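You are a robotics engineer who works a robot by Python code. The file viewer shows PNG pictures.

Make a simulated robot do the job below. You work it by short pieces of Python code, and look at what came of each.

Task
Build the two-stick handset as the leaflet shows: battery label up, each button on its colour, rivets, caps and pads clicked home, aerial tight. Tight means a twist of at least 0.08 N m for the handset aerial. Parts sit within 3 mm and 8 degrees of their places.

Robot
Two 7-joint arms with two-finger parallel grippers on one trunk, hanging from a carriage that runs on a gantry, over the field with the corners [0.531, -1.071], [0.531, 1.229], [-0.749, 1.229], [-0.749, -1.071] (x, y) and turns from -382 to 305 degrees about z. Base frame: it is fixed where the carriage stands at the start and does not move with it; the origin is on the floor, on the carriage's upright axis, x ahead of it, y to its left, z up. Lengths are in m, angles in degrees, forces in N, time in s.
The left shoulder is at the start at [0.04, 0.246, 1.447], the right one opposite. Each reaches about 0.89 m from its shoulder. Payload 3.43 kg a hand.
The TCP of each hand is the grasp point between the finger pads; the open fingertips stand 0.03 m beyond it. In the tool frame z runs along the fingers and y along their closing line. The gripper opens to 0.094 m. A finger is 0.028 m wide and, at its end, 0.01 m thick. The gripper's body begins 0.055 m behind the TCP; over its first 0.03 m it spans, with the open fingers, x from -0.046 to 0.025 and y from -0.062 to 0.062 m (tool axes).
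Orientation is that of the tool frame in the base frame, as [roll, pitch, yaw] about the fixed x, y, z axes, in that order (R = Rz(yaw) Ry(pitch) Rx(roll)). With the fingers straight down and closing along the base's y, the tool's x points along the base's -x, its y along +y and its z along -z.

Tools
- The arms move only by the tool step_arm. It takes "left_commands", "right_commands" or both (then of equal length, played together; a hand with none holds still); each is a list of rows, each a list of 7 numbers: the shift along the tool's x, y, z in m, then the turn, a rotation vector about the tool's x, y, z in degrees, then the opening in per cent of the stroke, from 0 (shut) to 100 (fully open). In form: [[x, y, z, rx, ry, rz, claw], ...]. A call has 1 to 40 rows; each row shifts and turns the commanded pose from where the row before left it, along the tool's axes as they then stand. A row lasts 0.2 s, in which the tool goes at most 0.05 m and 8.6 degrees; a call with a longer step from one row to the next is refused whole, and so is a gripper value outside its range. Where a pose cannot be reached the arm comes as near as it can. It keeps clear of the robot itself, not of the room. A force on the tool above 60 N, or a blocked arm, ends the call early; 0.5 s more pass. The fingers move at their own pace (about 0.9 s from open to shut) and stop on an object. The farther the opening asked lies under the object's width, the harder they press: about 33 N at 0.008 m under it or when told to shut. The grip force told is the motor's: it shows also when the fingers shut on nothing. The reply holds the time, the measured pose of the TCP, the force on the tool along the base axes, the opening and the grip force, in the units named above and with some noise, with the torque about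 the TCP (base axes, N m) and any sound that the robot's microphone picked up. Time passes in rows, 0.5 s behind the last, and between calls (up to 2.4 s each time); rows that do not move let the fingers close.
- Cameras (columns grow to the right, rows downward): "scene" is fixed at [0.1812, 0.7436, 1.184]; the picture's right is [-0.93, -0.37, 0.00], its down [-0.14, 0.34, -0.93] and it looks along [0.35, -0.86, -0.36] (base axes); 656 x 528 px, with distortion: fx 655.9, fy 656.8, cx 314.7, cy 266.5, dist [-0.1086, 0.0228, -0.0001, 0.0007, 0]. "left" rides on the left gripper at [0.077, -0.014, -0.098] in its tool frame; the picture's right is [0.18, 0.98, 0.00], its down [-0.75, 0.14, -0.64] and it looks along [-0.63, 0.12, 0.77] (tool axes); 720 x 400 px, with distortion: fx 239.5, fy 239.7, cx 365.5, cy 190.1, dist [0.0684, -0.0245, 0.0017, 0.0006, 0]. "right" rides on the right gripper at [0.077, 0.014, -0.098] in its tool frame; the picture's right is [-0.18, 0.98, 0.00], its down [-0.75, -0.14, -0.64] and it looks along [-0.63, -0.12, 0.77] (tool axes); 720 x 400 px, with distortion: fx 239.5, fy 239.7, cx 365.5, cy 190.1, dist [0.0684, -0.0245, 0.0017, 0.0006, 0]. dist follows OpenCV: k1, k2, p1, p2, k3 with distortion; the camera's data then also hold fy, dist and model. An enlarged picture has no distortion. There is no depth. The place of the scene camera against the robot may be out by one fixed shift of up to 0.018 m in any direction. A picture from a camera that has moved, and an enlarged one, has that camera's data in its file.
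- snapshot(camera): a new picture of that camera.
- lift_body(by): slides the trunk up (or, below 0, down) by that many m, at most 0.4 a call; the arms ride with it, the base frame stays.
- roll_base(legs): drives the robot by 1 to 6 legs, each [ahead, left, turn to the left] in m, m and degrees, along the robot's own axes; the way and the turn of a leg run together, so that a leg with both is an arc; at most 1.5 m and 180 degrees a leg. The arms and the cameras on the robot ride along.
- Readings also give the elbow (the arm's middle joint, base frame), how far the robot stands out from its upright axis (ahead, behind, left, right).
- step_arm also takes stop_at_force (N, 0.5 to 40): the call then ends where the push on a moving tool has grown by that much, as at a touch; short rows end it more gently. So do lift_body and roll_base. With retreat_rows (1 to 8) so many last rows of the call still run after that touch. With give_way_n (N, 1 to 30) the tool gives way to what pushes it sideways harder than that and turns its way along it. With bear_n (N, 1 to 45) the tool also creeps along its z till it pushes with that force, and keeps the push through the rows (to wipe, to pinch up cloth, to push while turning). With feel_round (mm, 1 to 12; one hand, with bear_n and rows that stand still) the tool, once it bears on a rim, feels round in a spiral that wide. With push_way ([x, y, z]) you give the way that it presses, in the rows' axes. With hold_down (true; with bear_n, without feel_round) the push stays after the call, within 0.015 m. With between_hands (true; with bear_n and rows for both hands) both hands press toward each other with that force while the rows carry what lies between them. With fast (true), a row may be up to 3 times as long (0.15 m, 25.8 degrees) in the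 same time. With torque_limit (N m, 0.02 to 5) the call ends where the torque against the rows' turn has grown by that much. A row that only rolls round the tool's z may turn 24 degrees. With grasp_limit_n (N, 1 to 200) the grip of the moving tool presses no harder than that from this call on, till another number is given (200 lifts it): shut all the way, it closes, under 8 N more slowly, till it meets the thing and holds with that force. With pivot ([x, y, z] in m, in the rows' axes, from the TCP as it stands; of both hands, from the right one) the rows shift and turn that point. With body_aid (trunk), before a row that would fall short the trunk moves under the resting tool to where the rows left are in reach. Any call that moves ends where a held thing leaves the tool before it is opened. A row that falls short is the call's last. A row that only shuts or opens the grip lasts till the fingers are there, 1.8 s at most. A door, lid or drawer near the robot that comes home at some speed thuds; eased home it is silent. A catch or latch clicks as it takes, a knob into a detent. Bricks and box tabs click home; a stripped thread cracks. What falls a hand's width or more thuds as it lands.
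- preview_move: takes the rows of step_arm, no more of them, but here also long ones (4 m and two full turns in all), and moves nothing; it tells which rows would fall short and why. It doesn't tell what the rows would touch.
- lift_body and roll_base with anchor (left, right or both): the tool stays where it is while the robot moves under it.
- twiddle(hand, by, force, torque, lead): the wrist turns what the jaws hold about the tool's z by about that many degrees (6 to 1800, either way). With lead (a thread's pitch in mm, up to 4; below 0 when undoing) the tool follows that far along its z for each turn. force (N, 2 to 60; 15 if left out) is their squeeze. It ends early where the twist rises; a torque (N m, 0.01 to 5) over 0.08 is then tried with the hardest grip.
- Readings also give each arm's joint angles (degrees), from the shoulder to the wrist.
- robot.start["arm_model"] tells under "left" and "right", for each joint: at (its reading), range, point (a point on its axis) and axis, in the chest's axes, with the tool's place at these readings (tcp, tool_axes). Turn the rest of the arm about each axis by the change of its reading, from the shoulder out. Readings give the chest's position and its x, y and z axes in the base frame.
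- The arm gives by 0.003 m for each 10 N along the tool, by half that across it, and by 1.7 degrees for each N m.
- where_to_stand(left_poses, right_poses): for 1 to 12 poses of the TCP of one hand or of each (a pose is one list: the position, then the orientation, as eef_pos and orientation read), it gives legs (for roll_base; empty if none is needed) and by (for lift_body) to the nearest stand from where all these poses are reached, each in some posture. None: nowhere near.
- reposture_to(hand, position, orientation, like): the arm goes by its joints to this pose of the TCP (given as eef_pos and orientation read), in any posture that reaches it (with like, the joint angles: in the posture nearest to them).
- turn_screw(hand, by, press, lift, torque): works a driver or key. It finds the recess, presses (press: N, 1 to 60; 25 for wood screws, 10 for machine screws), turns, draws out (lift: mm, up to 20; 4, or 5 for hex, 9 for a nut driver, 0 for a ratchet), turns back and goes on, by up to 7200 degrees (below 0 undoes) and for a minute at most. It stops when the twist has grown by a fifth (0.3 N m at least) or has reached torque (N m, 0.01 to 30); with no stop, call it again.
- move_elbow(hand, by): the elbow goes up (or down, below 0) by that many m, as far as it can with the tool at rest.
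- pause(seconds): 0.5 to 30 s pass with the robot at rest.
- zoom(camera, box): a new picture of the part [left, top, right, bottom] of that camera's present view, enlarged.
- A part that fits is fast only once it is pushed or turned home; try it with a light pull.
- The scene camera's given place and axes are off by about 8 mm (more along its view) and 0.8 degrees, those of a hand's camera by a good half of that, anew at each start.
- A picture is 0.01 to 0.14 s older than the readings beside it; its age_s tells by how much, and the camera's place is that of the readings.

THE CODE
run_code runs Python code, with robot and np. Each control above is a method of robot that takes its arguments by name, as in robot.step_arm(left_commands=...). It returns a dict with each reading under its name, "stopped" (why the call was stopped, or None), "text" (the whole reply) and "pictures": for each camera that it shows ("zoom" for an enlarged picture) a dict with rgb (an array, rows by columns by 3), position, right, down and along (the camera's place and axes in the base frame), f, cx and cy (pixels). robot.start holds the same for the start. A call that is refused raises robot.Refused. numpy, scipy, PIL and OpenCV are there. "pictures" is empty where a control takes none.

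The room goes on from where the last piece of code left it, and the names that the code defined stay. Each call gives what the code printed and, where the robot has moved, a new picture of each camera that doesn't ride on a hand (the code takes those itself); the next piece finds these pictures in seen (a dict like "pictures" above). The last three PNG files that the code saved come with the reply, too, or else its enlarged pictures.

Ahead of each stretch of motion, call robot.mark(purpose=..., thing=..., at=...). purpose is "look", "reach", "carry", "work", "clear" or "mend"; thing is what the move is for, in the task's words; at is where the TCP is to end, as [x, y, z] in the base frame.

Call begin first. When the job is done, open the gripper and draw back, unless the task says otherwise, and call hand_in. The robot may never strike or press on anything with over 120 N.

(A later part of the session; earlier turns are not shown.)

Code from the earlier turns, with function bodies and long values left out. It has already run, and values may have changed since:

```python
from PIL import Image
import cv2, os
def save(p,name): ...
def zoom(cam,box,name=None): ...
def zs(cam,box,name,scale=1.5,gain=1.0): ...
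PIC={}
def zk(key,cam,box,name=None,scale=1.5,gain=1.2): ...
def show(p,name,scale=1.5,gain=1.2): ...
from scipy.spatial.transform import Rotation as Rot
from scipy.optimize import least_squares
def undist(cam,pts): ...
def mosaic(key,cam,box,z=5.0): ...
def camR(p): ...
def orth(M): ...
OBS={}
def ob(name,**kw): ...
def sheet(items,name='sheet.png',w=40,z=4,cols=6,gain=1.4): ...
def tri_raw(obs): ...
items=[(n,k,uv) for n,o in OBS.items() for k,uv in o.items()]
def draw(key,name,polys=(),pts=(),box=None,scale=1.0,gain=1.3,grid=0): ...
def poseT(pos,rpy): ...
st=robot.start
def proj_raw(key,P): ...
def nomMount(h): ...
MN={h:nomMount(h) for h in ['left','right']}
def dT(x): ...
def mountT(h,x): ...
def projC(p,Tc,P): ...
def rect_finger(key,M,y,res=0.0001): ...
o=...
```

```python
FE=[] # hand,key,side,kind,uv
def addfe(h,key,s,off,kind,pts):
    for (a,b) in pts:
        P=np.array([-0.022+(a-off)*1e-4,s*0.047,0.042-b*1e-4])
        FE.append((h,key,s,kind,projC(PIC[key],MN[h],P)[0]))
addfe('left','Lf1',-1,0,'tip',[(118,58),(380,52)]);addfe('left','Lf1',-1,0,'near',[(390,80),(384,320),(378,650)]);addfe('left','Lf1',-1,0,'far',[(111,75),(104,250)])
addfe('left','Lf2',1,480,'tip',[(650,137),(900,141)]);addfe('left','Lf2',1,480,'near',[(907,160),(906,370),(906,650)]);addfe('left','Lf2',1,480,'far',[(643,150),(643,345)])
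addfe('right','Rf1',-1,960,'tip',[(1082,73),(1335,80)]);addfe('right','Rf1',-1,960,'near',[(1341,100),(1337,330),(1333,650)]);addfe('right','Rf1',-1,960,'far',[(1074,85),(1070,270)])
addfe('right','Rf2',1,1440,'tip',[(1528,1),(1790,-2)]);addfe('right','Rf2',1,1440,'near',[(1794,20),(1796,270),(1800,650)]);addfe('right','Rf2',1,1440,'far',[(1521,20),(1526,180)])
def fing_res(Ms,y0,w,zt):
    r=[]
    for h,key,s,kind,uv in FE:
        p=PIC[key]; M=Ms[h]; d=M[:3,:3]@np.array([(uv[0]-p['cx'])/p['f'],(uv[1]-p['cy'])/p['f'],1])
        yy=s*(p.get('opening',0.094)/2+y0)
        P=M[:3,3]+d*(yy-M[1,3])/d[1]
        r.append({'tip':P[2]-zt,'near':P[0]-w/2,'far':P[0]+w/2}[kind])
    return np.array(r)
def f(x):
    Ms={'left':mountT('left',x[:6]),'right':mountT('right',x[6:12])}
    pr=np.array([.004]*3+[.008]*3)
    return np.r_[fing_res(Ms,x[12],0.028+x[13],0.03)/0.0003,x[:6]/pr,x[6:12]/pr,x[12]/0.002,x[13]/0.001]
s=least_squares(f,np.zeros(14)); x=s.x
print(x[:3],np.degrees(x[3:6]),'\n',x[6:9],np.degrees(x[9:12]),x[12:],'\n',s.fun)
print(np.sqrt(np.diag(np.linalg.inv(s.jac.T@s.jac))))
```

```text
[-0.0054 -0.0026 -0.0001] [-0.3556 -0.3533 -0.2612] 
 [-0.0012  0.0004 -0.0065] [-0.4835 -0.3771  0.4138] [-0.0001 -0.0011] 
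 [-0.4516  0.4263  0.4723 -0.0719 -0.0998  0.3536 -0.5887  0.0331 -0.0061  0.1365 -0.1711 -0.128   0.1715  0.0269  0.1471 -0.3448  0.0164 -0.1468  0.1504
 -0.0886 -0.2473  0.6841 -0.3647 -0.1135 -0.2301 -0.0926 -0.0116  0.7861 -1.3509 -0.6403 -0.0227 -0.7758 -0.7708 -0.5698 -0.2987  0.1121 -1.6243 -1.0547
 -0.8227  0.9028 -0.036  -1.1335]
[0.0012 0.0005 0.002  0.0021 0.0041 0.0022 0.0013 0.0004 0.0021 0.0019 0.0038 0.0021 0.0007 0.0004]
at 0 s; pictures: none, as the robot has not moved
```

```python
ob('B1',S0=(1026.7,561.5),L0=(531.5,511),R0=(768,607))
ob('B2',S0=(1345.5,601.5),L0=(292,66),R0=(735.5,369.5))
ob('B3',S0=(1212,764.5),L0=(1053.3,223),R0=(1222.5,277.5))
ob('B4',S0=(858,715),L0=(1140.7,613.5))
ob('stud',S0=(878,584.7),L0=(842.5,653.3),R0=(981.3,636))
ob('stA',S0=(725.5,811),R0=(1523.5,492)); ob('stB',S0=(318,848.5),L0=(1712,930.5),R0=(1639,643.5))
ob('rvA',S0=(789,583),L0=(798.5,731),R0=(883.7,705))
ob('rvB',S0=(860,498),L0=(467,709.5),R0=(659.7,758))
ob('rvC',S0=(1581.7,543),R0=(293.5,295.3))
ob('rvD',S0=(378,445.5),L0=(665.5,1095))
ob('red',S0=(762,457.7),L0=(435,819),R0=(607.7,841.5))
ob('green',S0=(1150.7,432),R0=(349,688))
ob('blue',S0=(1470,574),R0=(566.5,321))
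ob('padA',S0=(852,393.5),R0=(396,876))
ob('capA',S0=(541,462.5),L0=(608,985))
ob('xtal',S0=(1040,1204.5),L0=(1996,305))
ob('tgL',L0=(1657,1054.5),R0=(1557,765.5))
ob('pegA',S0=(1028,603),L0=(604.5,492.5),R0=(799,578)); ob('pegB',S0=(1117,715.5),L0=(892.5,353))
ob('fTR',S0=(582,551),L0=(801,906.5),R0=(816.5,836))
del OBS['fTR']['R0']
ob('F3',S0=(540,687.5)); ob('F4',S0=(235,644))
LEVEL=[['B1','B2','B3','B4'],['F1','F2','F3','F4','fTR'],['h1','h2','h3','h4'],['stA','stB'],['rvA','rvB'],['red','green','blue'],['pegA','pegB'],['rvC','rvD']]
VIEW={}  # picture key -> view id (pictures of one standstill share a view)
def camT(p):
    T=np.eye(4); T[:3,:3]=orth(camR(p)); T[:3,3]=p['position']; return T
CAL={'scene':np.zeros(6),'left':x[:6].copy(),'right':x[6:12].copy(),'fing':x[12:].copy()}
VD={}; PT={}
def toolT(key,vd=None):
    p=PIC[key]; T=camT(p)@np.linalg.inv(MN[p['cam']])
    d=(VD if vd is None else vd).get(VIEW.get(key,key))
    if d is not None:
        T=T.copy(); T[:3,3]+=d[:3]; T[:3,:3]=Rot.from_rotvec(d[3:]).as_matrix()@T[:3,:3]
    return T
def trueT(key,cal=None,vd=None):
    cal=cal or CAL; p=PIC[key]
    if p['cam']=='scene':
        T=camT(p); d=cal['scene']; T[:3,3]+=d[:3]; T[:3,:3]=Rot.from_rotvec(d[3:]).as_matrix()@T[:3,:3]; return T
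    return toolT(key,vd)@mountT(p['cam'],cal[p['cam']])
def proj(key,P): return projC(PIC[key],trueT(key),P)
def ray(key,uv):
    p=PIC[key];T=trueT(key); d=T[:3,:3]@np.array([(uv[0]-p['cx'])/p['f'],(uv[1]-p['cy'])/p['f'],1]); return T[:3,3],d/np.linalg.norm(d)
def onz(key,uv,z):
    o,d=ray(key,uv); return o+d*(z-o[2])/d[2]
def tri(obs):
    A=np.zeros((3,3));b=np.zeros(3)
    for k,uv in obs.items():
        o,d=ray(k,uv); P=np.eye(3)-np.outer(d,d); A+=P; b+=P@o
    return np.linalg.solve(A,b)
EXTRA=[]  # functions (pts,cal,vd)->residuals
VSIG=[0.0006,0.0008]
def BA(verbose=True):
    names=list(OBS); views=sorted({VIEW.get(k,k) for o in OBS.values() for k in o if PIC[k]['cam']!='scene'})
    for n in names:
        if n not in PT: PT[n]=tri(OBS[n]) if len(OBS[n])>1 else onz(*list(OBS[n].items())[0],0.81)
    x0=np.r_[CAL['scene'],CAL['left'],CAL['right'],CAL['fing'],np.concatenate([VD.get(v,np.zeros(6)) for v in views]),np.concatenate([PT[n] for n in names])]
    nv=len(views); keys=sorted({k for o in OBS.values() for k in o})
    idx={k:[i for i,n in enumerate(names) if k in OBS[n]] for k in keys}
    uvs={k:np.array([OBS[names[i]][k] for i in idx[k]],float) for k in keys}
    def unpack(x):
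        cal={'scene':x[:6],'left':x[6:12],'right':x[12:18],'fing':x[18:20]}
        vd={v:x[20+6*i:26+6*i] for i,v in enumerate(views)}
        return cal,vd,x[20+6*nv:].reshape(-1,3)
    def f(x,det=False):
        cal,vd,P=unpack(x); r=[];D={}
        for k in keys:
            e=projC(PIC[k],trueT(k,cal,vd),P[idx[k]])-uvs[k]; D[k]=e
            r.append(e.ravel()/PIC[k].get('sig',0.8))
        if det: return D
        Ms={h:mountT(h,cal[h]) for h in ['left','right']}
        r.append(fing_res(Ms,cal['fing'][0],0.028+cal['fing'][1],0.03)/0.0003)
        r+= [cal['scene']/np.array([.01,.016,.01,.012,.012,.012]),cal['left']/np.array([.004]*3+[.008]*3),cal['right']/np.array([.004]*3+[.008]*3),cal['fing']/[0.002,0.001]]
        for v in views: r.append(vd[v]/np.array([VSIG[0]]*3+[VSIG[1]]*3))
        pts=dict(zip(names,P))
        for g in LEVEL:
            z=np.array([pts[n][2] for n in g if n in pts])
            if len(z)>1: r.append((z-z.mean())/0.0002)
        for e in EXTRA: r.append(np.atleast_1d(e(pts,cal,vd)))
        return np.concatenate(r)
    s=least_squares(f,x0,x_scale=1e-3,loss='soft_l1',f_scale=2.0)
    cal,vd,P=unpack(s.x); CAL.update({k:v.copy() for k,v in cal.items()}); VD.update({k:v.copy() for k,v in vd.items()}); PT.update(dict(zip(names,P.copy())))
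    sd=np.sqrt(np.diag(np.linalg.pinv(s.jac.T@s.jac))); cs,vs,Ps=unpack(sd)
    D=f(s.x,True)
    print('cost',round(s.cost,1),'n',len(s.fun))
    for c in ['scene','left','right']: print(c,(cal[c][:3]*1e3).round(1),np.degrees(cal[c][3:]).round(2),'sd',(cs[c][:3]*1e3).round(1),np.degrees(cs[c][3:]).round(2))
    print('fing',cal['fing']*1e3)
    for k in keys:
        for i,e in zip(idx[k],D[k]):
            if np.linalg.norm(e)>2.5*PIC[k].get('sig',0.8): print('  big',names[i],k,e.round(1))
    if verbose:
        for v in views: print(v,(vd[v][:3]*1e3).round(1),np.degrees(vd[v][3:]).round(2))
        for n,p,q in zip(names,P,Ps):
            if verbose is True or n in verbose: print(n,p.round(4),(q*1e3).round(1))
BA()
```

```text
cost 36.2 n 220
scene [ -4.3  -2.7 -14.5] [-0.27  0.25  1.44] sd [1.9 3.5 2.6] [0.07 0.06 0.09]
left [-5.4 -2.5 -0.1] [-0.37 -0.33 -0.22] sd [1.2 0.3 2.2] [0.07 0.12 0.09]
right [-0.9  0.5 -6.2] [-0.51 -0.54  0.51] sd [1.3 0.4 2.3] [0.08 0.13 0.09]
fing [-0.0861 -1.1152]
L0 [-0.5  0.1  0. ] [ 0.01  0.   -0.01]
R0 [ 0.5 -0.1  0. ] [ 0.01 -0.01 -0.02]
B1 [ 0.502  -0.4023  0.8129] [2.  0.8 3. ]
B2 [ 0.4018 -0.4025  0.813 ] [1.7 0.8 3. ]
B3 [ 0.4021 -0.2421  0.8129] [1.7 0.6 3. ]
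B4 [ 0.5021 -0.2421  0.8129] [1.9 0.6 3. ]
stud [ 0.524  -0.3226  0.8252] [2.  0.7 2.9]
F2 [ 0.6071 -0.4224  0.8004] [2.3 1.  3. ]
F1 [ 0.7071 -0.4224  0.8003] [2.7 1.1 3. ]
h1 [ 0.587  -0.5754  0.8034] [2.4 1.4 3.1]
h2 [ 0.5868 -0.5434  0.8034] [2.3 1.3 3.1]
h3 [ 0.5869 -0.5113  0.8034] [2.3 1.2 3. ]
h4 [ 0.5869 -0.4794  0.8034] [2.3 1.1 3.1]
stA [ 0.4991 -0.1298  0.8231] [1.9 0.7 2.9]
stB [ 0.5811 -0.0649  0.8231] [2.2 0.8 2.9]
rvA [ 0.5649 -0.3592  0.8097] [2.2 0.8 3. ]
rvB [ 0.5758 -0.4581  0.8097] [2.2 1.  3. ]
rvC [ 0.3533 -0.5458  0.7982] [1.7 1.2 3. ]
rvD [ 0.7682 -0.4903  0.7983] [3.  1.4 3.1]
red [ 0.6225 -0.4907  0.8102] [2.4 1.2 3. ]
green [ 0.5098 -0.5792  0.8104] [2.1 1.4 3. ]
blue [ 0.3746 -0.4555  0.8103] [1.7 0.9 3. ]
padA [ 0.6266 -0.5968  0.8078] [2.5 1.6 3.1]
capA [ 0.6995 -0.4778  0.8034] [2.7 1.4 3.1]
xtal [ 0.38   -0.0101  0.791 ] [1.6 0.9 3. ]
tgL [ 0.6411 -0.08    0.8267] [2.5 0.9 3. ]
pegA [ 0.497  -0.3884  0.804 ] [2.  0.8 3. ]
pegB [ 0.4431 -0.2961  0.8041] [1.8 0.7 3. ]
fTR [ 0.6489 -0.3943  0.8003] [2.5 1.  3. ]
F3 [ 0.6066 -0.2617  0.8003] [2.3 1.3 3. ]
F4 [ 0.7067 -0.2614  0.8003] [2.7 1.4 3. ]
at 0 s; pictures: none, as the robot has not moved
```

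```python
def tone(o,gain): return np.clip(255*(o/255.)**(1/gain),0,255).astype(np.uint8)
def ortho(key,z,xr,yr,res=0.0002,gain=1.3,step=0.01,polys=(),name=None,lab=True):
    xs=np.arange(xr[1],xr[0],-res); ys=np.arange(yr[1],yr[0],-res)
    Y,X=np.meshgrid(ys,xs); P=np.c_[X.ravel(),Y.ravel(),np.full(X.size,z)]
    uv=proj(key,P).astype(np.float32).reshape(*X.shape,2)
    o=tone(cv2.remap(PIC[key]['rgb'],uv[...,0],uv[...,1],cv2.INTER_CUBIC),gain).copy()
    for xx in np.arange(np.ceil(xr[0]/step)*step,xr[1],step):
        r=int(round((xr[1]-xx)/res)); cv2.line(o,(0,r),(6,r),(255,255,0),1); cv2.putText(o,f'{xx*1e3:.0f}',(8,r+4),cv2.FONT_HERSHEY_SIMPLEX,0.38,(255,255,0),1)
        for yy in np.arange(np.ceil(yr[0]/step)*step,yr[1],step):
            c=int(round((yr[1]-yy)/res)); o[max(r-1,0):r+1,max(c-1,0):c+1]=(0,255,255)
    for yy in np.arange(np.ceil(yr[0]/step)*step,yr[1],step):
        c=int(round((yr[1]-yy)/res)); cv2.line(o,(c,0),(c,6),(255,255,0),1); cv2.putText(o,f'{yy*1e3:.0f}',(c-14,18),cv2.FONT_HERSHEY_SIMPLEX,0.38,(255,255,0),1)
    for pl in polys:
        pl=np.array(pl); q=(np.c_[(yr[1]-pl[:,1])/res,(xr[1]-pl[:,0])/res]*16).astype(np.int32); cv2.polylines(o,[q],False,(255,0,255),1,cv2.LINE_AA,4)
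    if lab: cv2.putText(o,f'{key} z={z:.4f}',(40,o.shape[0]-6),cv2.FONT_HERSHEY_SIMPLEX,0.45,(255,255,255),1)
    if name: Image.fromarray(o).save(name)
    return o
def side(key,P,w=0.02,z0=-0.03,z1=0.01,res=0.0001,gain=1.4,step=0.005):
    # picture rectified on the upright plane through P that faces the camera
    P=np.array(P,float); o_=trueT(key)[:3,3]; d=P-o_; d[2]=0; d/=np.linalg.norm(d); e=np.array([d[1],-d[0],0])
    a=np.arange(-w,w,res); zs=np.arange(z1,z0,-res); A,Z=np.meshgrid(a,zs)
    Q=P+A.ravel()[:,None]*e+Z.ravel()[:,None]*np.array([0,0,1])
    uv=proj(key,Q).astype(np.float32).reshape(*A.shape,2)
    o=tone(cv2.remap(PIC[key]['rgb'],uv[...,0],uv[...,1],cv2.INTER_CUBIC),gain).copy()
    for zz in np.arange(np.ceil((P[2]+z0)/step)*step,P[2]+z1,step):
        r=int(round((P[2]+z1-zz)/res)); cv2.putText(o,f'{zz*1e3:.0f}',(2,r+4),cv2.FONT_HERSHEY_SIMPLEX,0.38,(255,255,0),1)
        for aa in np.arange(-np.floor(w/step)*step,w,step):
            c=int(round((aa+w)/res)); o[max(r-1,0):r+1,max(c-1,0):c+1]=(0,255,255)
    return o
def sv(o,name): Image.fromarray(o).save(name)
sv(np.hstack([side('S0',np.r_[PT[n][:2],0.80],0.015,-0.028,0.03) for n in ['rvA','rvC','red','padA','capA']]),'a.png')
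AER=None
sv(np.hstack([side('S0',np.r_[PT[n][:2],0.80],0.02,-0.028,0.035) for n in ['stA','xtal','stud']]),'b.png')
sv(np.hstack([ortho('L0',0.7915,(0.385,0.52),(-0.42,-0.225),0.00025),ortho('L0',0.8129,(0.385,0.52),(-0.42,-0.225),0.00025)]),'c.png')
```

```text
at 0 s; pictures: a.png, b.png, c.png
```

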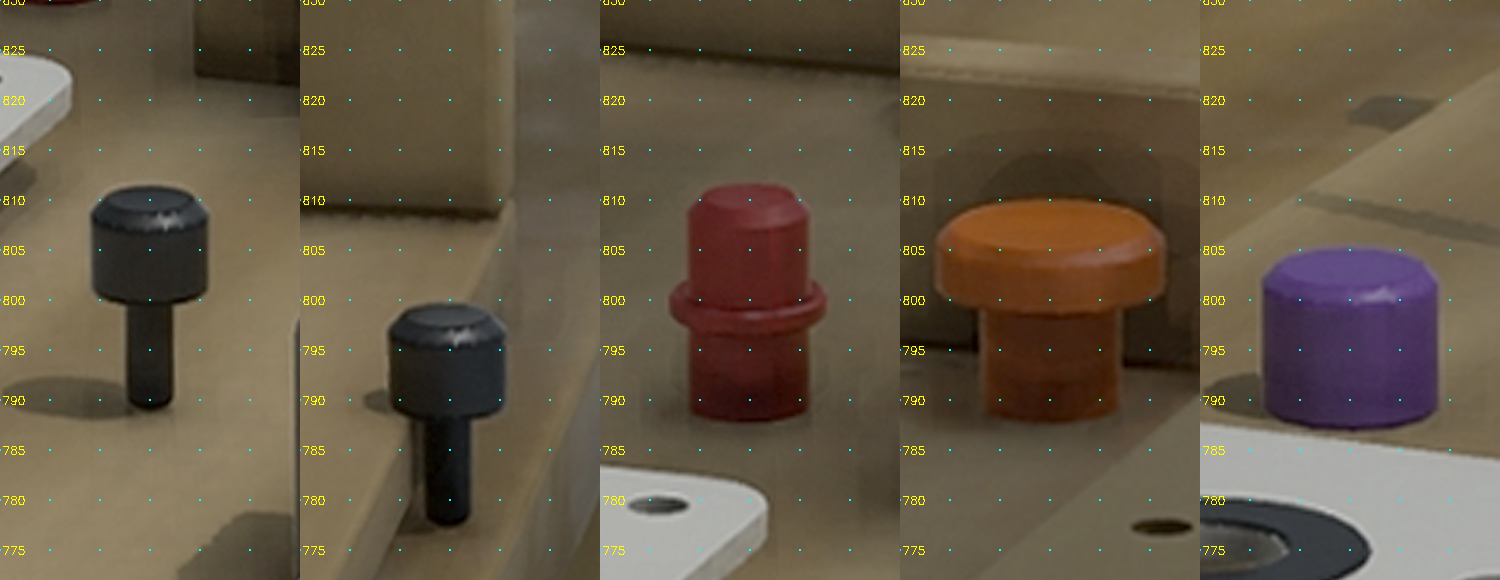

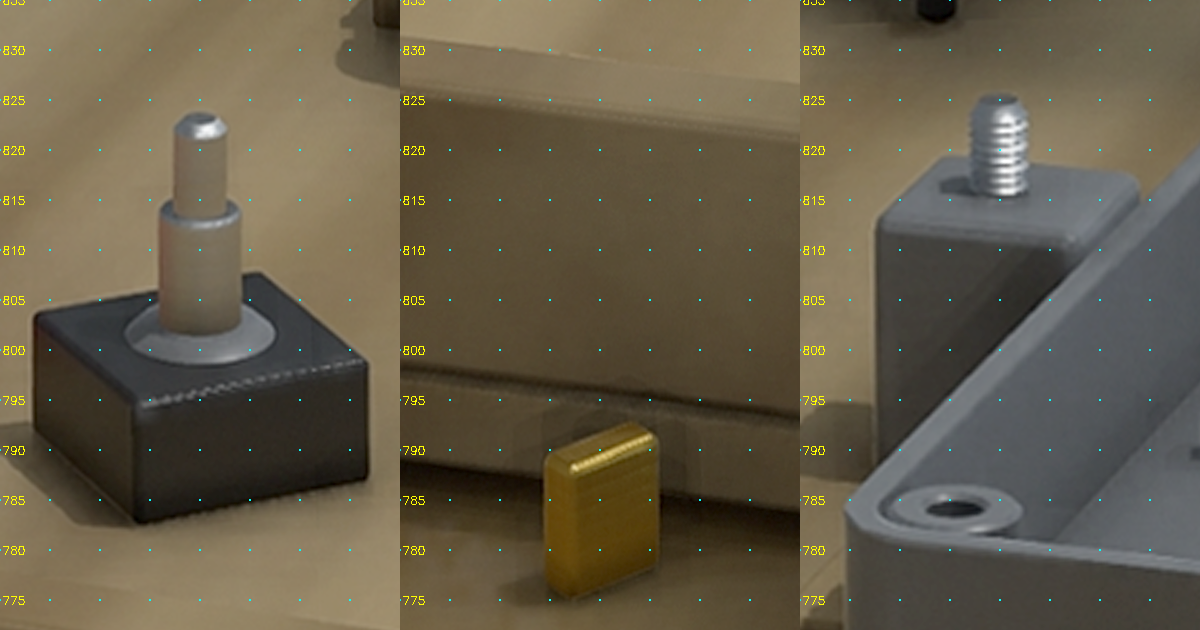

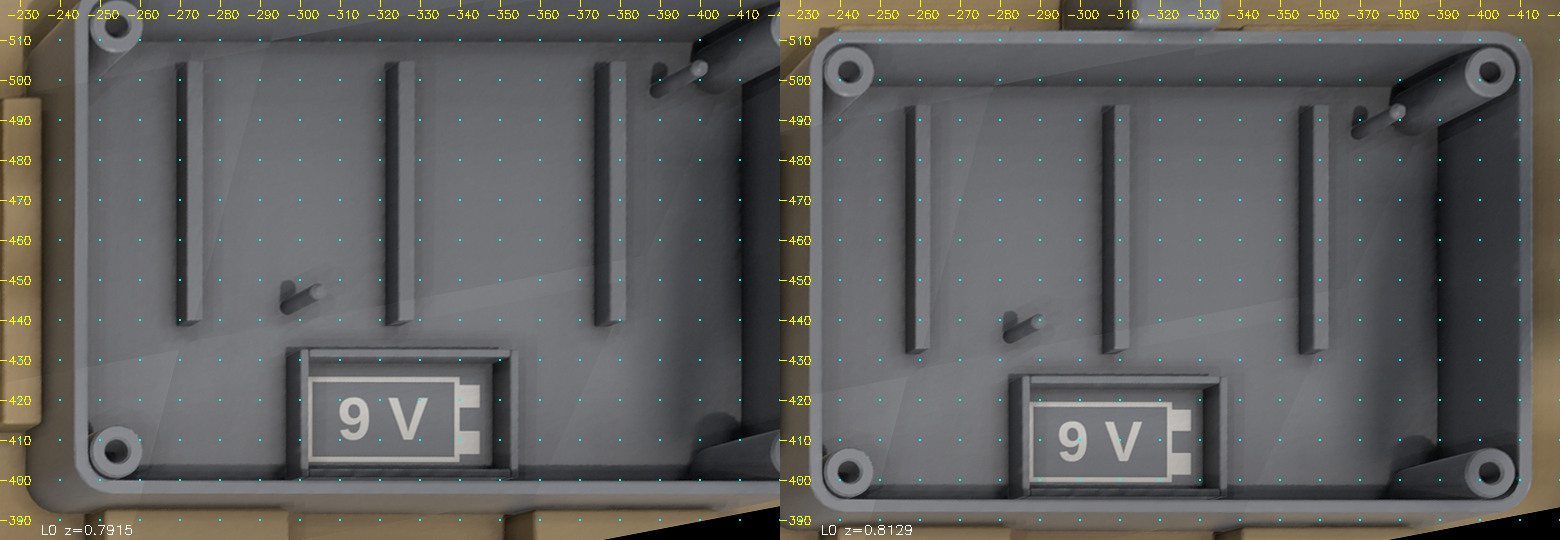

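```python
xr,yr=(0.392,0.445),(-0.357,-0.287)
sv(np.hstack([ortho(k,0.7975,xr,yr,0.000125,step=0.005,gain=1.5) for k in ['L0','R0','S0']]),'a.png')
xr,yr=(0.50,0.58),(-0.20,-0.12)
sv(np.hstack([ortho(k,0.8057,xr,yr,0.00015,gain=1.3) for k in ['L0','R0','S0']]),'b.png')
xr,yr=(0.615,0.71),(-0.22,-0.05)
sv(np.hstack([ortho(k,0.7985,xr,yr,0.0002,gain=1.3) for k in ['L0','S0']]),'c.png')
```

```text
at 0 s; pictures: a.png, b.png, c.png
```

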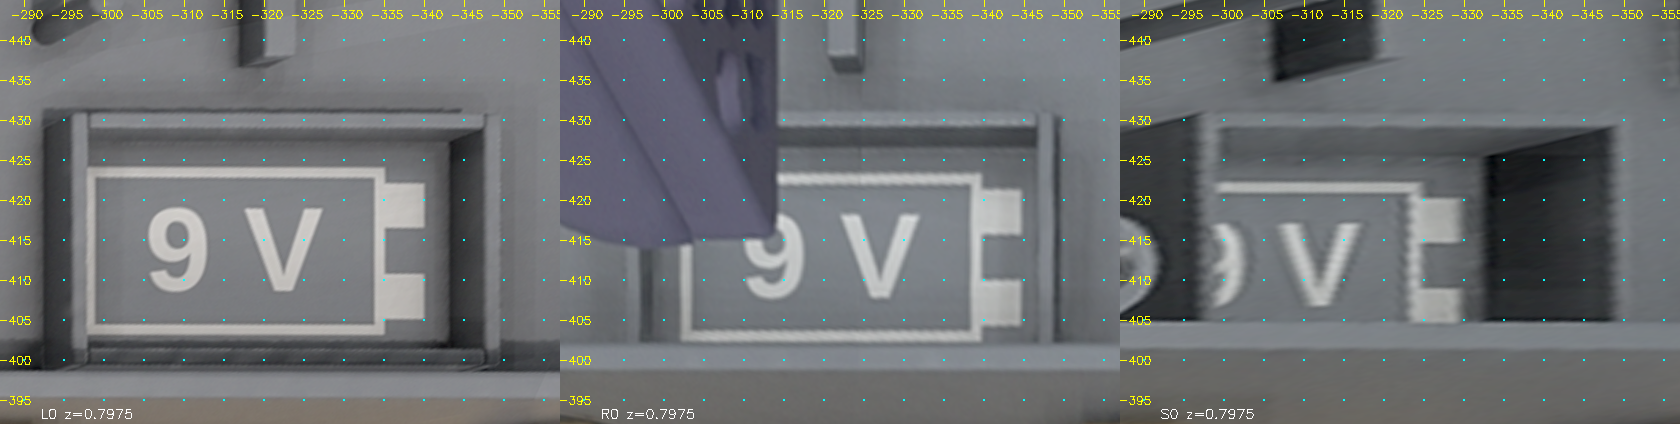

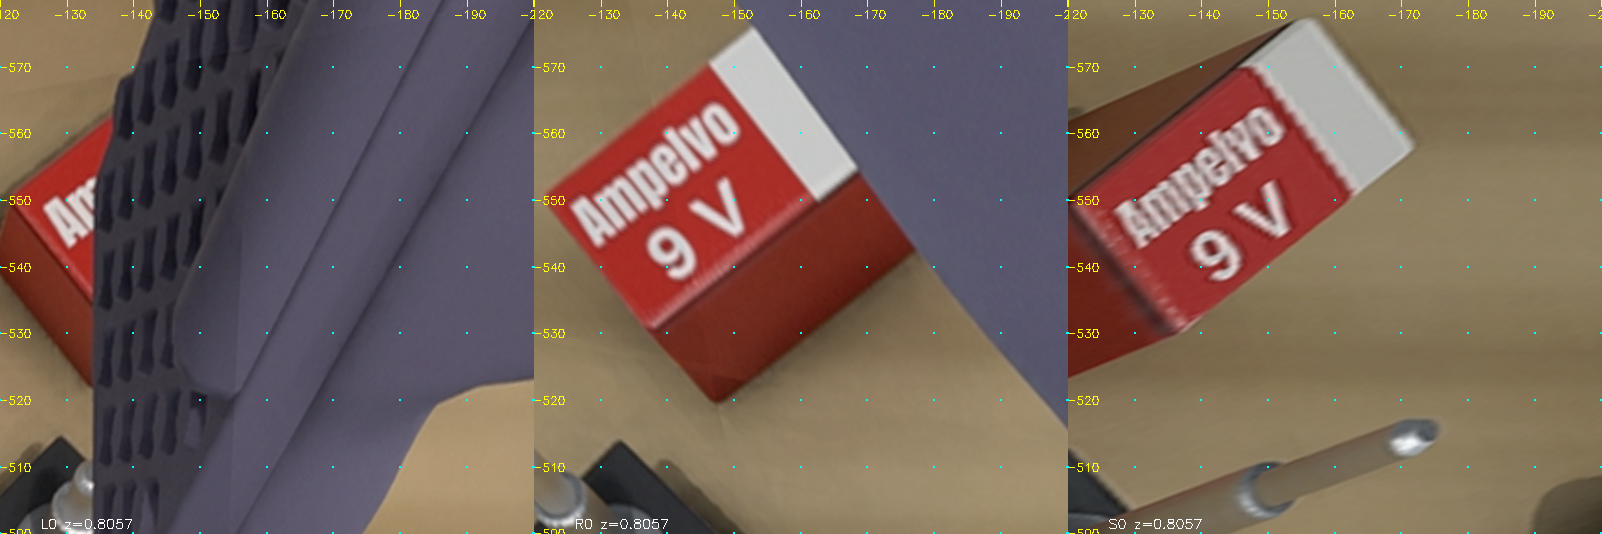

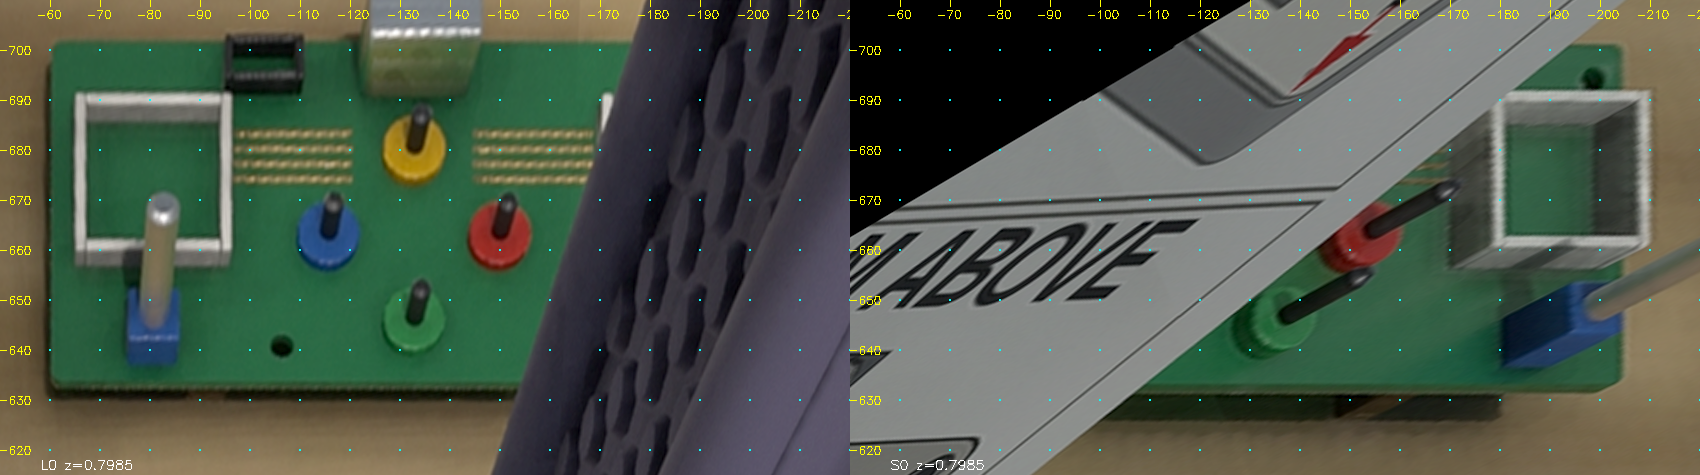

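```python
PIC['Sfull']=dict(zoom('scene',[0,100,330,520]),cam='scene')
PIC['Lfull']=dict(zoom('left',[340,130,660,380]),cam='left'); VIEW['Lfull']='L0'
for k in ['Lf','Lf1','Lf2']: VIEW[k]='L0'
for k in ['Rf','Rf1','Rf2']: VIEW[k]='R0'
print('leaflet corner',tri({'S0':(367,1133),'L0':(1917,795)}))
ae=tri({'S0':(662,265),'L0':(233,1027)}); print('aerial joint',ae, tri({'S0':(660,412),'L0':(393,923)}))
a=side('S0',np.r_[ae[:2],0.80],0.02,-0.015,0.125,res=0.0002)
def rect_side(key,M,x,res=0.0002):
    ys=np.arange(-0.09,0.09,res); zs=np.arange(0.04,-0.05,-res)
    Y,Z=np.meshgrid(ys,zs); P=np.c_[np.full(Y.size,x),Y.ravel(),Z.ravel()]
    uv=projC(PIC[key],M,P).astype(np.float32).reshape(*Y.shape,2)
    o=tone(cv2.remap(PIC[key]['rgb'],uv[...,0],uv[...,1],cv2.INTER_CUBIC),1.5).copy()
    for zz in np.arange(-0.04,0.04,0.01):
        r=int(round((0.04-zz)/res)); cv2.putText(o,f'{zz*1e3:.0f}',(440,r+4),cv2.FONT_HERSHEY_SIMPLEX,0.38,(255,255,0),1)
        for yy in np.arange(-0.087,-0.04,0.01):
            for s in (-1,1):
                c=int(round((s*yy+0.09)/res)); o[r-1:r+1,c-1:c+1]=(0,255,255)
    return o
b=rect_side('Lf',mountT('left',CAL['left']),0.0135)
sv(a,'a.png'); sv(b,'b.png')
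sv(np.hstack([draw('Sfull',None,grid=100,gain=1.2),np.vstack([draw('Lfull',None,grid=100),np.zeros((PIC['Sfull']['rgb'].shape[0]-PIC['Lfull']['rgb'].shape[0],720,3),np.uint8)])]),'c.png')
```

```text
leaflet corner [0.5375 0.0002 0.7827]
aerial joint [ 0.6773 -0.5335  0.8635] [ 0.6753 -0.5308  0.8106]
at 0 s; pictures: a.png, b.png, c.png
```

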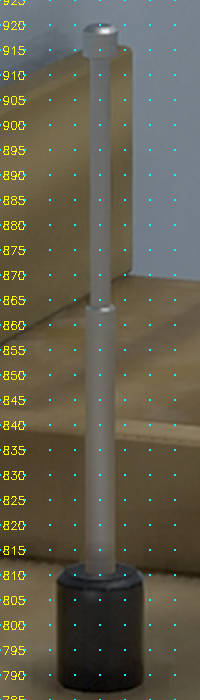

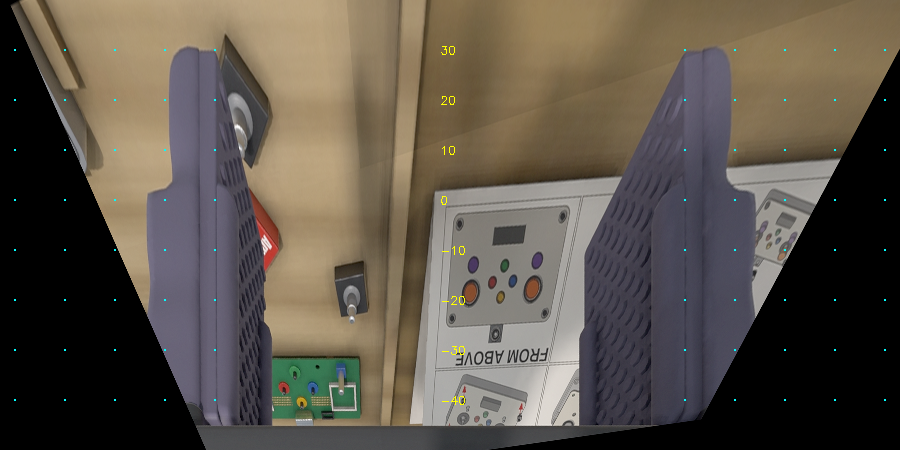

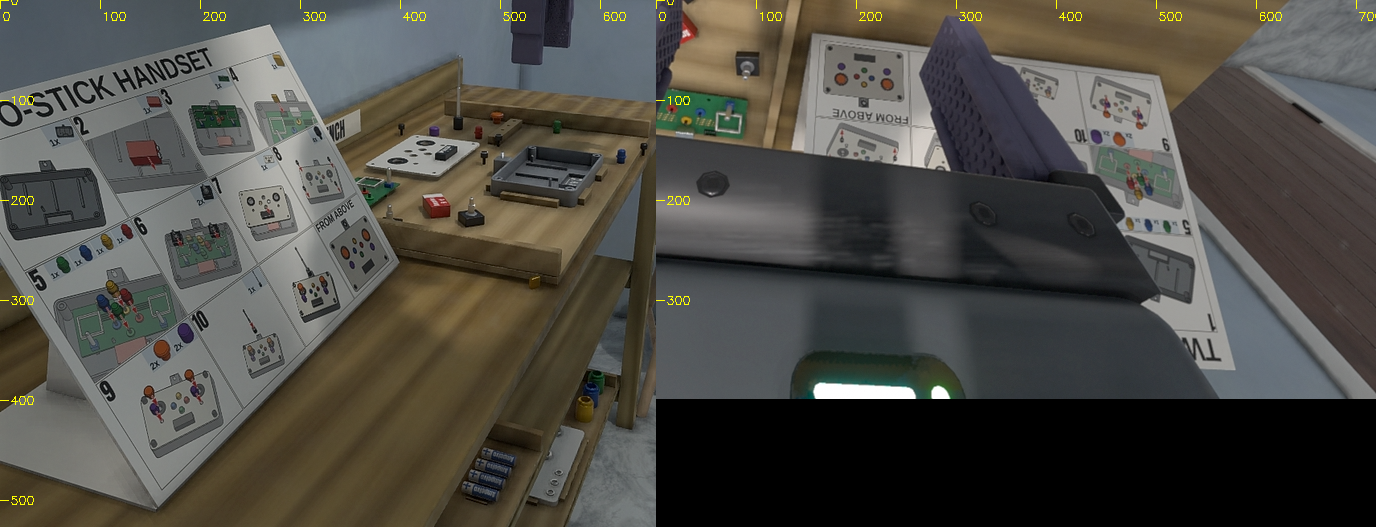

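```python
o,d=ray('Sfull',(270,25)); print('leaflet top corner',o+d*(0-o[1])/d[1])
print('rail L',onz('S0',(1160,1197),0.7897),tri({'S0':(1169,1071),'L0':(1975,212)}),tri({'S0':(1612,428),'R0':(77,376)}))
print('tray corner',onz('S0',(592,402),0.7897), 'back wall', onz('S0',(680,247),0.778), onz('S0',(1748,352),0.778))
print('padB',onz('R0',(296.5,881),0.778+0.018))
AM=st['arm_model']
def fk(h,q,chest,allp=False):
    m=AM[h]; T=np.eye(4); pts=[]
    for i in range(7):
        a=np.array(m['axis'][i],float); a/=np.linalg.norm(a); p=np.array(m['point'][i])
        pts.append(T[:3,:3]@p+T[:3,3]+chest)
        R=Rot.from_rotvec(a*np.radians(q[i]-m['at'][i])).as_matrix(); D=np.eye(4); D[:3,:3]=R; D[:3,3]=p-R@p; T=T@D
    E=np.eye(4); E[:3,:3]=orth(np.array(m['tool_axes']).T); E[:3,3]=m['tcp']; T=T@E; T[:3,3]+=chest
    return (T,np.array(pts)) if allp else T
def Rdown(yaw): return Rot.from_euler('xyz',[180,0,180+yaw],degrees=True).as_matrix()
def ik(h,pos,R,chest,q0):
    rg=np.array(AM[h]['range']); mid=rg.mean(1); hw=(rg[:,1]-rg[:,0])/2
    def f(q):
        T=fk(h,q,chest); return np.r_[(T[:3,3]-pos)*1e3,np.degrees(Rot.from_matrix(T[:3,:3]@R.T).as_rotvec())*3,0.3*((q-mid)/hw)**3]
    s=least_squares(f,np.clip(q0,rg[:,0]+1e-3,rg[:,1]-1e-3),bounds=(rg[:,0],rg[:,1])); return s.x,np.linalg.norm(s.fun[:6])
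TG={'left':[('bat',[0.556,-0.149,0.826],38),('bay',[0.415,-0.322,0.83],0),('pcb',[0.691,-0.132,0.832],0),('pcbp',[0.494,-0.322,0.832],0),('xt',[0.38,-0.01,0.812],-50),('stA',[0.499,-0.13,0.835],40),('stB',[0.581,-0.065,0.835],0),('hi',[0.45,-0.15,0.95],0)],
 'right':[('blue',[0.375,-0.455,0.83],0),('green',[0.51,-0.579,0.83],0),('btn',[0.47,-0.32,0.84],0),('rvC',[0.353,-0.546,0.82],0),('rvD',[0.768,-0.49,0.82],0),('B3',[0.402,-0.242,0.845],0),('face',[0.63,-0.342,0.83],0),('aer',[0.677,-0.533,0.87],0),('aerp',[0.524,-0.322,0.90],0),('hi',[0.45,-0.5,0.97],0)]}
for chest in [np.array([0.15,-0.24,1.446]),np.array([0.15,-0.24,1.366])]:
    print(chest)
    for h in TG:
        for n,p,yw in TG[h]:
            q,e=ik(h,np.array(p),Rdown(yw),chest,np.array(AM[h]['at'])); print(' ',h,n,q.round(0),round(e,2),fk(h,q,chest,True)[1][3].round(2))
```

```text
leaflet top corner [ 0.6913 -0.      1.0402]
rail L [ 0.3576 -0.027   0.7897] [ 0.3568 -0.0232  0.8217] [ 0.3579 -0.6202  0.8189]
tray corner [ 0.7351 -0.6101  0.7897] back wall [ 0.8237 -0.9285  0.778 ] [ 0.3471 -0.9271  0.778 ]
padB [ 0.6321 -0.6521  0.796 ]
[ 0.15  -0.24   1.446]
  left bat [  8.   5. -25.  74. -36. -77.  98.] 0.0 [0.26 0.02 1.11]
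  left bay [  7.  -1. -56.  76. -29. -79.  85.] 0.0 [ 0.25 -0.02  1.11]
  left pcb [ 36.   1. -30.  35. -40. -62.  61.] 0.0 [ 0.41 -0.01  1.19]
  left pcbp [ 17.  -5. -50.  63. -39. -75.  88.] 0.0 [ 0.31 -0.05  1.13]
  left xt [ 12.  48. -66. 101. -47. -49.  61.] 0.0 [0.25 0.24 1.2 ]
  left stA [ -4.   7. -22.  88. -30. -81.  93.] 0.0 [0.2  0.03 1.11]
  left stB [  9.   8. -14.  74. -48. -76.  60.] 0.0 [0.27 0.05 1.12]
  left hi [  -9.   13.  -40.  114.   24. -100.   17.] 0.0 [0.16 0.06 1.11]
  right blue [ -9.  38. -37. 104. -54. -61.  97.] 0.0 [ 0.17 -0.68  1.17]
  right green [ 30.  51. -69.  84. -54. -30. 106.] 0.0 [ 0.32 -0.73  1.25]
  right btn [ -3.   9. -29.  90. -40. -81.  69.] 0.0 [ 0.2  -0.52  1.11]
  right rvC [ -3.  57. -53. 104. -41. -45. 100.] 0.0 [ 0.2  -0.76  1.24]
  right rvD [ 47.   0.   0.  10.   0. -54.  -0.] 16.01 [ 0.46 -0.49  1.24]
  right B3 [ -4.   9. -46.  93. -29. -83.  75.] 0.0 [ 0.19 -0.52  1.11]
  right face [ 25.   5. -31.  55. -49. -67.  73.] 0.0 [ 0.36 -0.5   1.15]
  right aer [ 55.  30. -84.  52. -62. -16. 106.] 0.0 [ 0.45 -0.63  1.27]
  right aerp [ 56.  22. -96.  88. -69. -31. 152.] 0.0 [ 0.46 -0.59  1.26]
  right hi [  62.   58. -101.  120.  -66.  -30.  148.] 0.0 [ 0.37 -0.76  1.34]
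[ 0.15  -0.24   1.366]
  left bat [  2.   0. -28.  92.  22. -93.  44.] 0.0 [ 0.23 -0.01  1.03]
  left bay [  1.  -0. -58.  93.  10. -94.  48.] 0.0 [ 0.21 -0.02  1.03]
  left pcb [ 29.  -1. -14.  57. -51. -83.  63.] 0.0 [ 0.38 -0.01  1.09]
  left pcbp [  6.  -7. -48.  83.   4. -93.  44.] 0.0 [ 0.25 -0.06  1.04]
  left xt [-32.   4. -13. 118.  38. -84. -75.] 0.0 [0.04 0.02 1.06]
  left stA [ -6.   7. -32. 103.  28. -95.  45.] 0.0 [0.18 0.03 1.03]
  left stB [  2.   2. -18.  93.  28. -95. -10.] 0.0 [0.23 0.01 1.03]
  left hi [  -5.   14.  -40.  125.   18. -113.   24.] 0.0 [0.18 0.07 1.03]
  right blue [ 36.  52. -88. 119. -64. -47. 145.] 0.0 [ 0.33 -0.74  1.18]
  right green [ 47.  60. -85.  99. -60. -25. 122.] 0.0 [ 0.34 -0.76  1.23]
  right btn [  59.   24. -102.  101.  -70.  -32.  164.] 0.0 [ 0.46 -0.59  1.19]
  right rvC [ 10.  67. -63. 120. -52. -44. 119.] 0.0 [ 0.23 -0.79  1.21]
  right rvD [ 43.   7.  -9.  32. -34. -71.  35.] 0.0 [ 0.44 -0.52  1.14]
  right B3 [ 44.  14. -90. 100. -84. -46. 172.] 5.44 [ 0.42 -0.54  1.12]
  right face [ 62.  18. -94.  69. -68. -20. 138.] 0.0 [ 0.48 -0.56  1.21]
  right aer [ 70.  37. -99.  70. -64.  -8. 122.] 0.0 [ 0.46 -0.67  1.26]
  right aerp [  74.   22. -108.  102.  -69.  -19.  169.] 0.0 [ 0.5  -0.59  1.27]
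  right hi [  85.   59. -113.  132.  -70.  -20.  160.] 0.0 [ 0.39 -0.76  1.33]
at 0 s; pictures: none, as the robot has not moved
```

```python
LOG=[]
def rep(r,h=None):
    LOG.append(r)
    global LAST; LAST=r
    hs=[h] if h else ['left','right']
    print('t',r.get('t'),'stopped:',r['stopped'])
    for h in hs: print(' ',h,r[h+'_eef_pos'],r[h+'_orientation'],'F',r[h+'_contact_force'],'M',r[h+'_moment'],'open',r[h+'_opening'],'grip',r[h+'_gripper_force'],'q',r[h+'_joint angles'])
    known=('t','stopped','text','pictures','trunk travel left (down, up)','robot x, y, heading','stands out','chest position','chest axes')
    ex={k:v for k,v in r.items() if k not in known and not any(k==hh+'_'+s for hh in ('left','right') for s in ('eef_pos','orientation','contact_force','moment','opening','gripper_force','joint angles','elbow'))}
    if ex: print('  extra',ex)
robot.mark(purpose='reach',thing='battery',at=[0.556,-0.149,0.826])
r=robot.roll_base(legs=[[0.19,-0.22,0]]); rep(r); print(r['text']); print(r['pictures'].keys())
for c in ['left','right']:
    p=robot.snapshot(camera=c)['pictures'][c]; save(p,c+'.png')
    T=poseT(r[c+'_eef_pos'],r[c+'_orientation']); print(c,T[:3,:3].T@(p['position']-T[:3,3]), np.degrees(Rot.from_matrix(T[:3,:3].T@orth(camR(p))@MN[c][:3,:3].T).as_rotvec()))
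```

```text
t 3.0 stopped: None
  left [0.5821, -0.2558, 1.0579] [-179.9, 0.0, 179.8] F [0.6, 0.0, -1.1] M [-0.02, 0.01, -0.02] open 0.094 grip 0.0 q [12.7, -5.6, -42.4, 101.6, 10.7, -115.1, 32.8]
  right [0.4915, -0.6468, 1.0993] [-179.8, -0.1, 179.7] F [0.2, -1.0, 0.2] M [-0.05, 0.0, 0.03] open 0.0941 grip 0.0 q [-3.4, 84.0, -9.3, 125.8, -83.2, -12.3, 125.3]
t: 3.0
left_eef_pos: [0.5821, -0.2558, 1.0579]
left_orientation: [-179.9, 0.0, 179.8]
left_contact_force: [0.6, 0.0, -1.1]
left_moment: [-0.02, 0.01, -0.02]
left_opening: 0.094
left_gripper_force: 0.0
left_joint angles: [12.7, -5.6, -42.4, 101.6, 10.7, -115.1, 32.8]
left_elbow: [0.3282, -0.0247, 1.1238]
right_eef_pos: [0.4915, -0.6468, 1.0993]
right_orientation: [-179.8, -0.1, 179.7]
right_contact_force: [0.2, -1.0, 0.2]
right_moment: [-0.05, 0.0, 0.03]
right_opening: 0.0941
right_gripper_force: 0.0
right_joint angles: [-3.4, 84.0, -9.3, 125.8, -83.2, -12.3, 125.3]
right_elbow: [0.2539, -0.8032, 1.4068]
trunk travel left (down, up): [-0.6, 0.181]
robot x, y, heading: [0.1904, -0.2161, -0.3]
stands out: [0.444, 0.094, 0.31, 0.657]
chest position: [0.1924, -0.22, 1.4484]
chest axes: [[1.0, -0.004, 0.0001], [0.004, 1.0, -0.0002], [-0.0001, 0.0002, 1.0]]
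dict_keys([])
left [ 0.0776 -0.0159 -0.0989] [-0.1958 -0.1884  0.0273]
right [ 0.0776  0.014  -0.0991] [-0.2674 -0.1031 -0.1133]
at 3 s; pictures: scene, left.png, right.png
```

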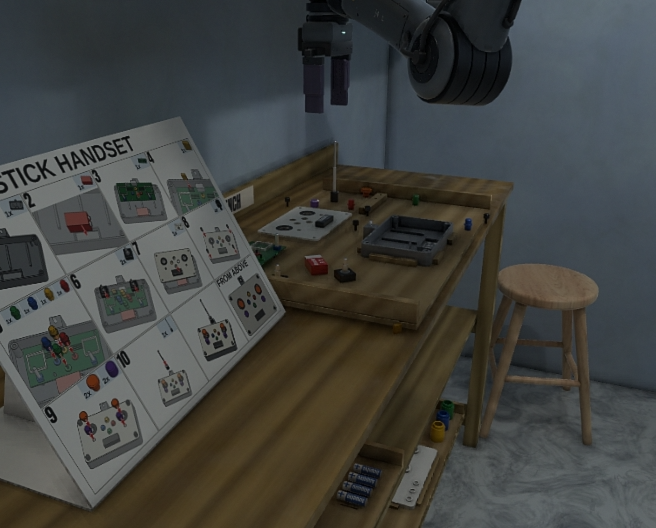

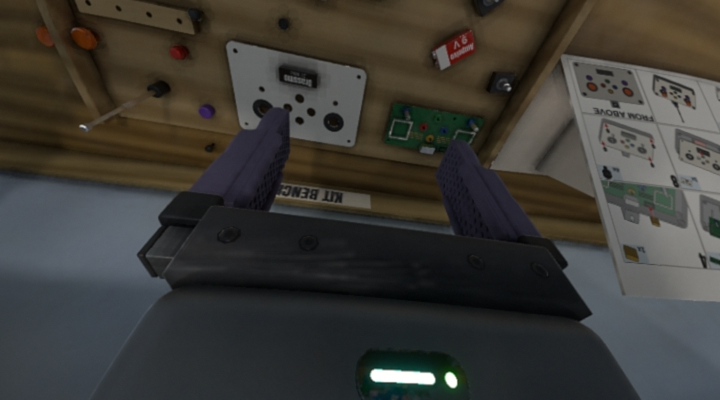

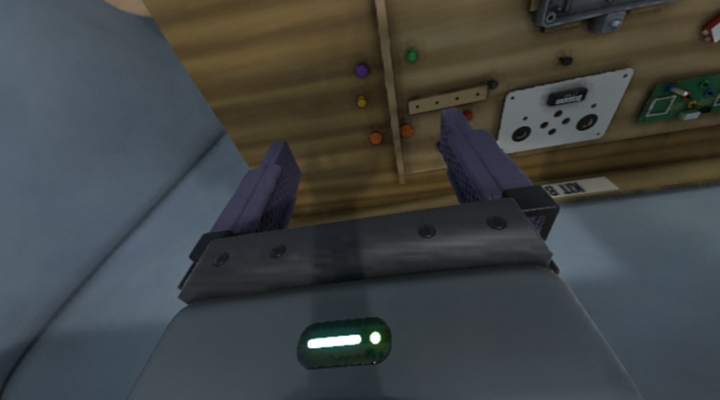

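```python
MOUNTOBS=[]
def note_mount(r,key):
    p=PIC[key]; c=p['cam']; T=poseT(r[c+'_eef_pos'],r[c+'_orientation']); MOUNTOBS.append((c,np.linalg.inv(T)@camT(p)))
note_mount(st,'L0'); note_mount(st,'R0')
mosaic('L1','left',[20,0,530,175],5); mosaic('R1','right',[335,0,720,175],5)
note_mount(LAST,'L1'); note_mount(LAST,'R1')
draw('L1','L1.png',gain=1.7); draw('R1','R1.png',gain=1.7); None
```

```text
L1 (880, 2529, 3) 15 pose sd 2.220446049250313e-16
R1 (885, 1931, 3) 12 pose sd 2.220446049250313e-16
at 3 s; pictures: R1.png
```

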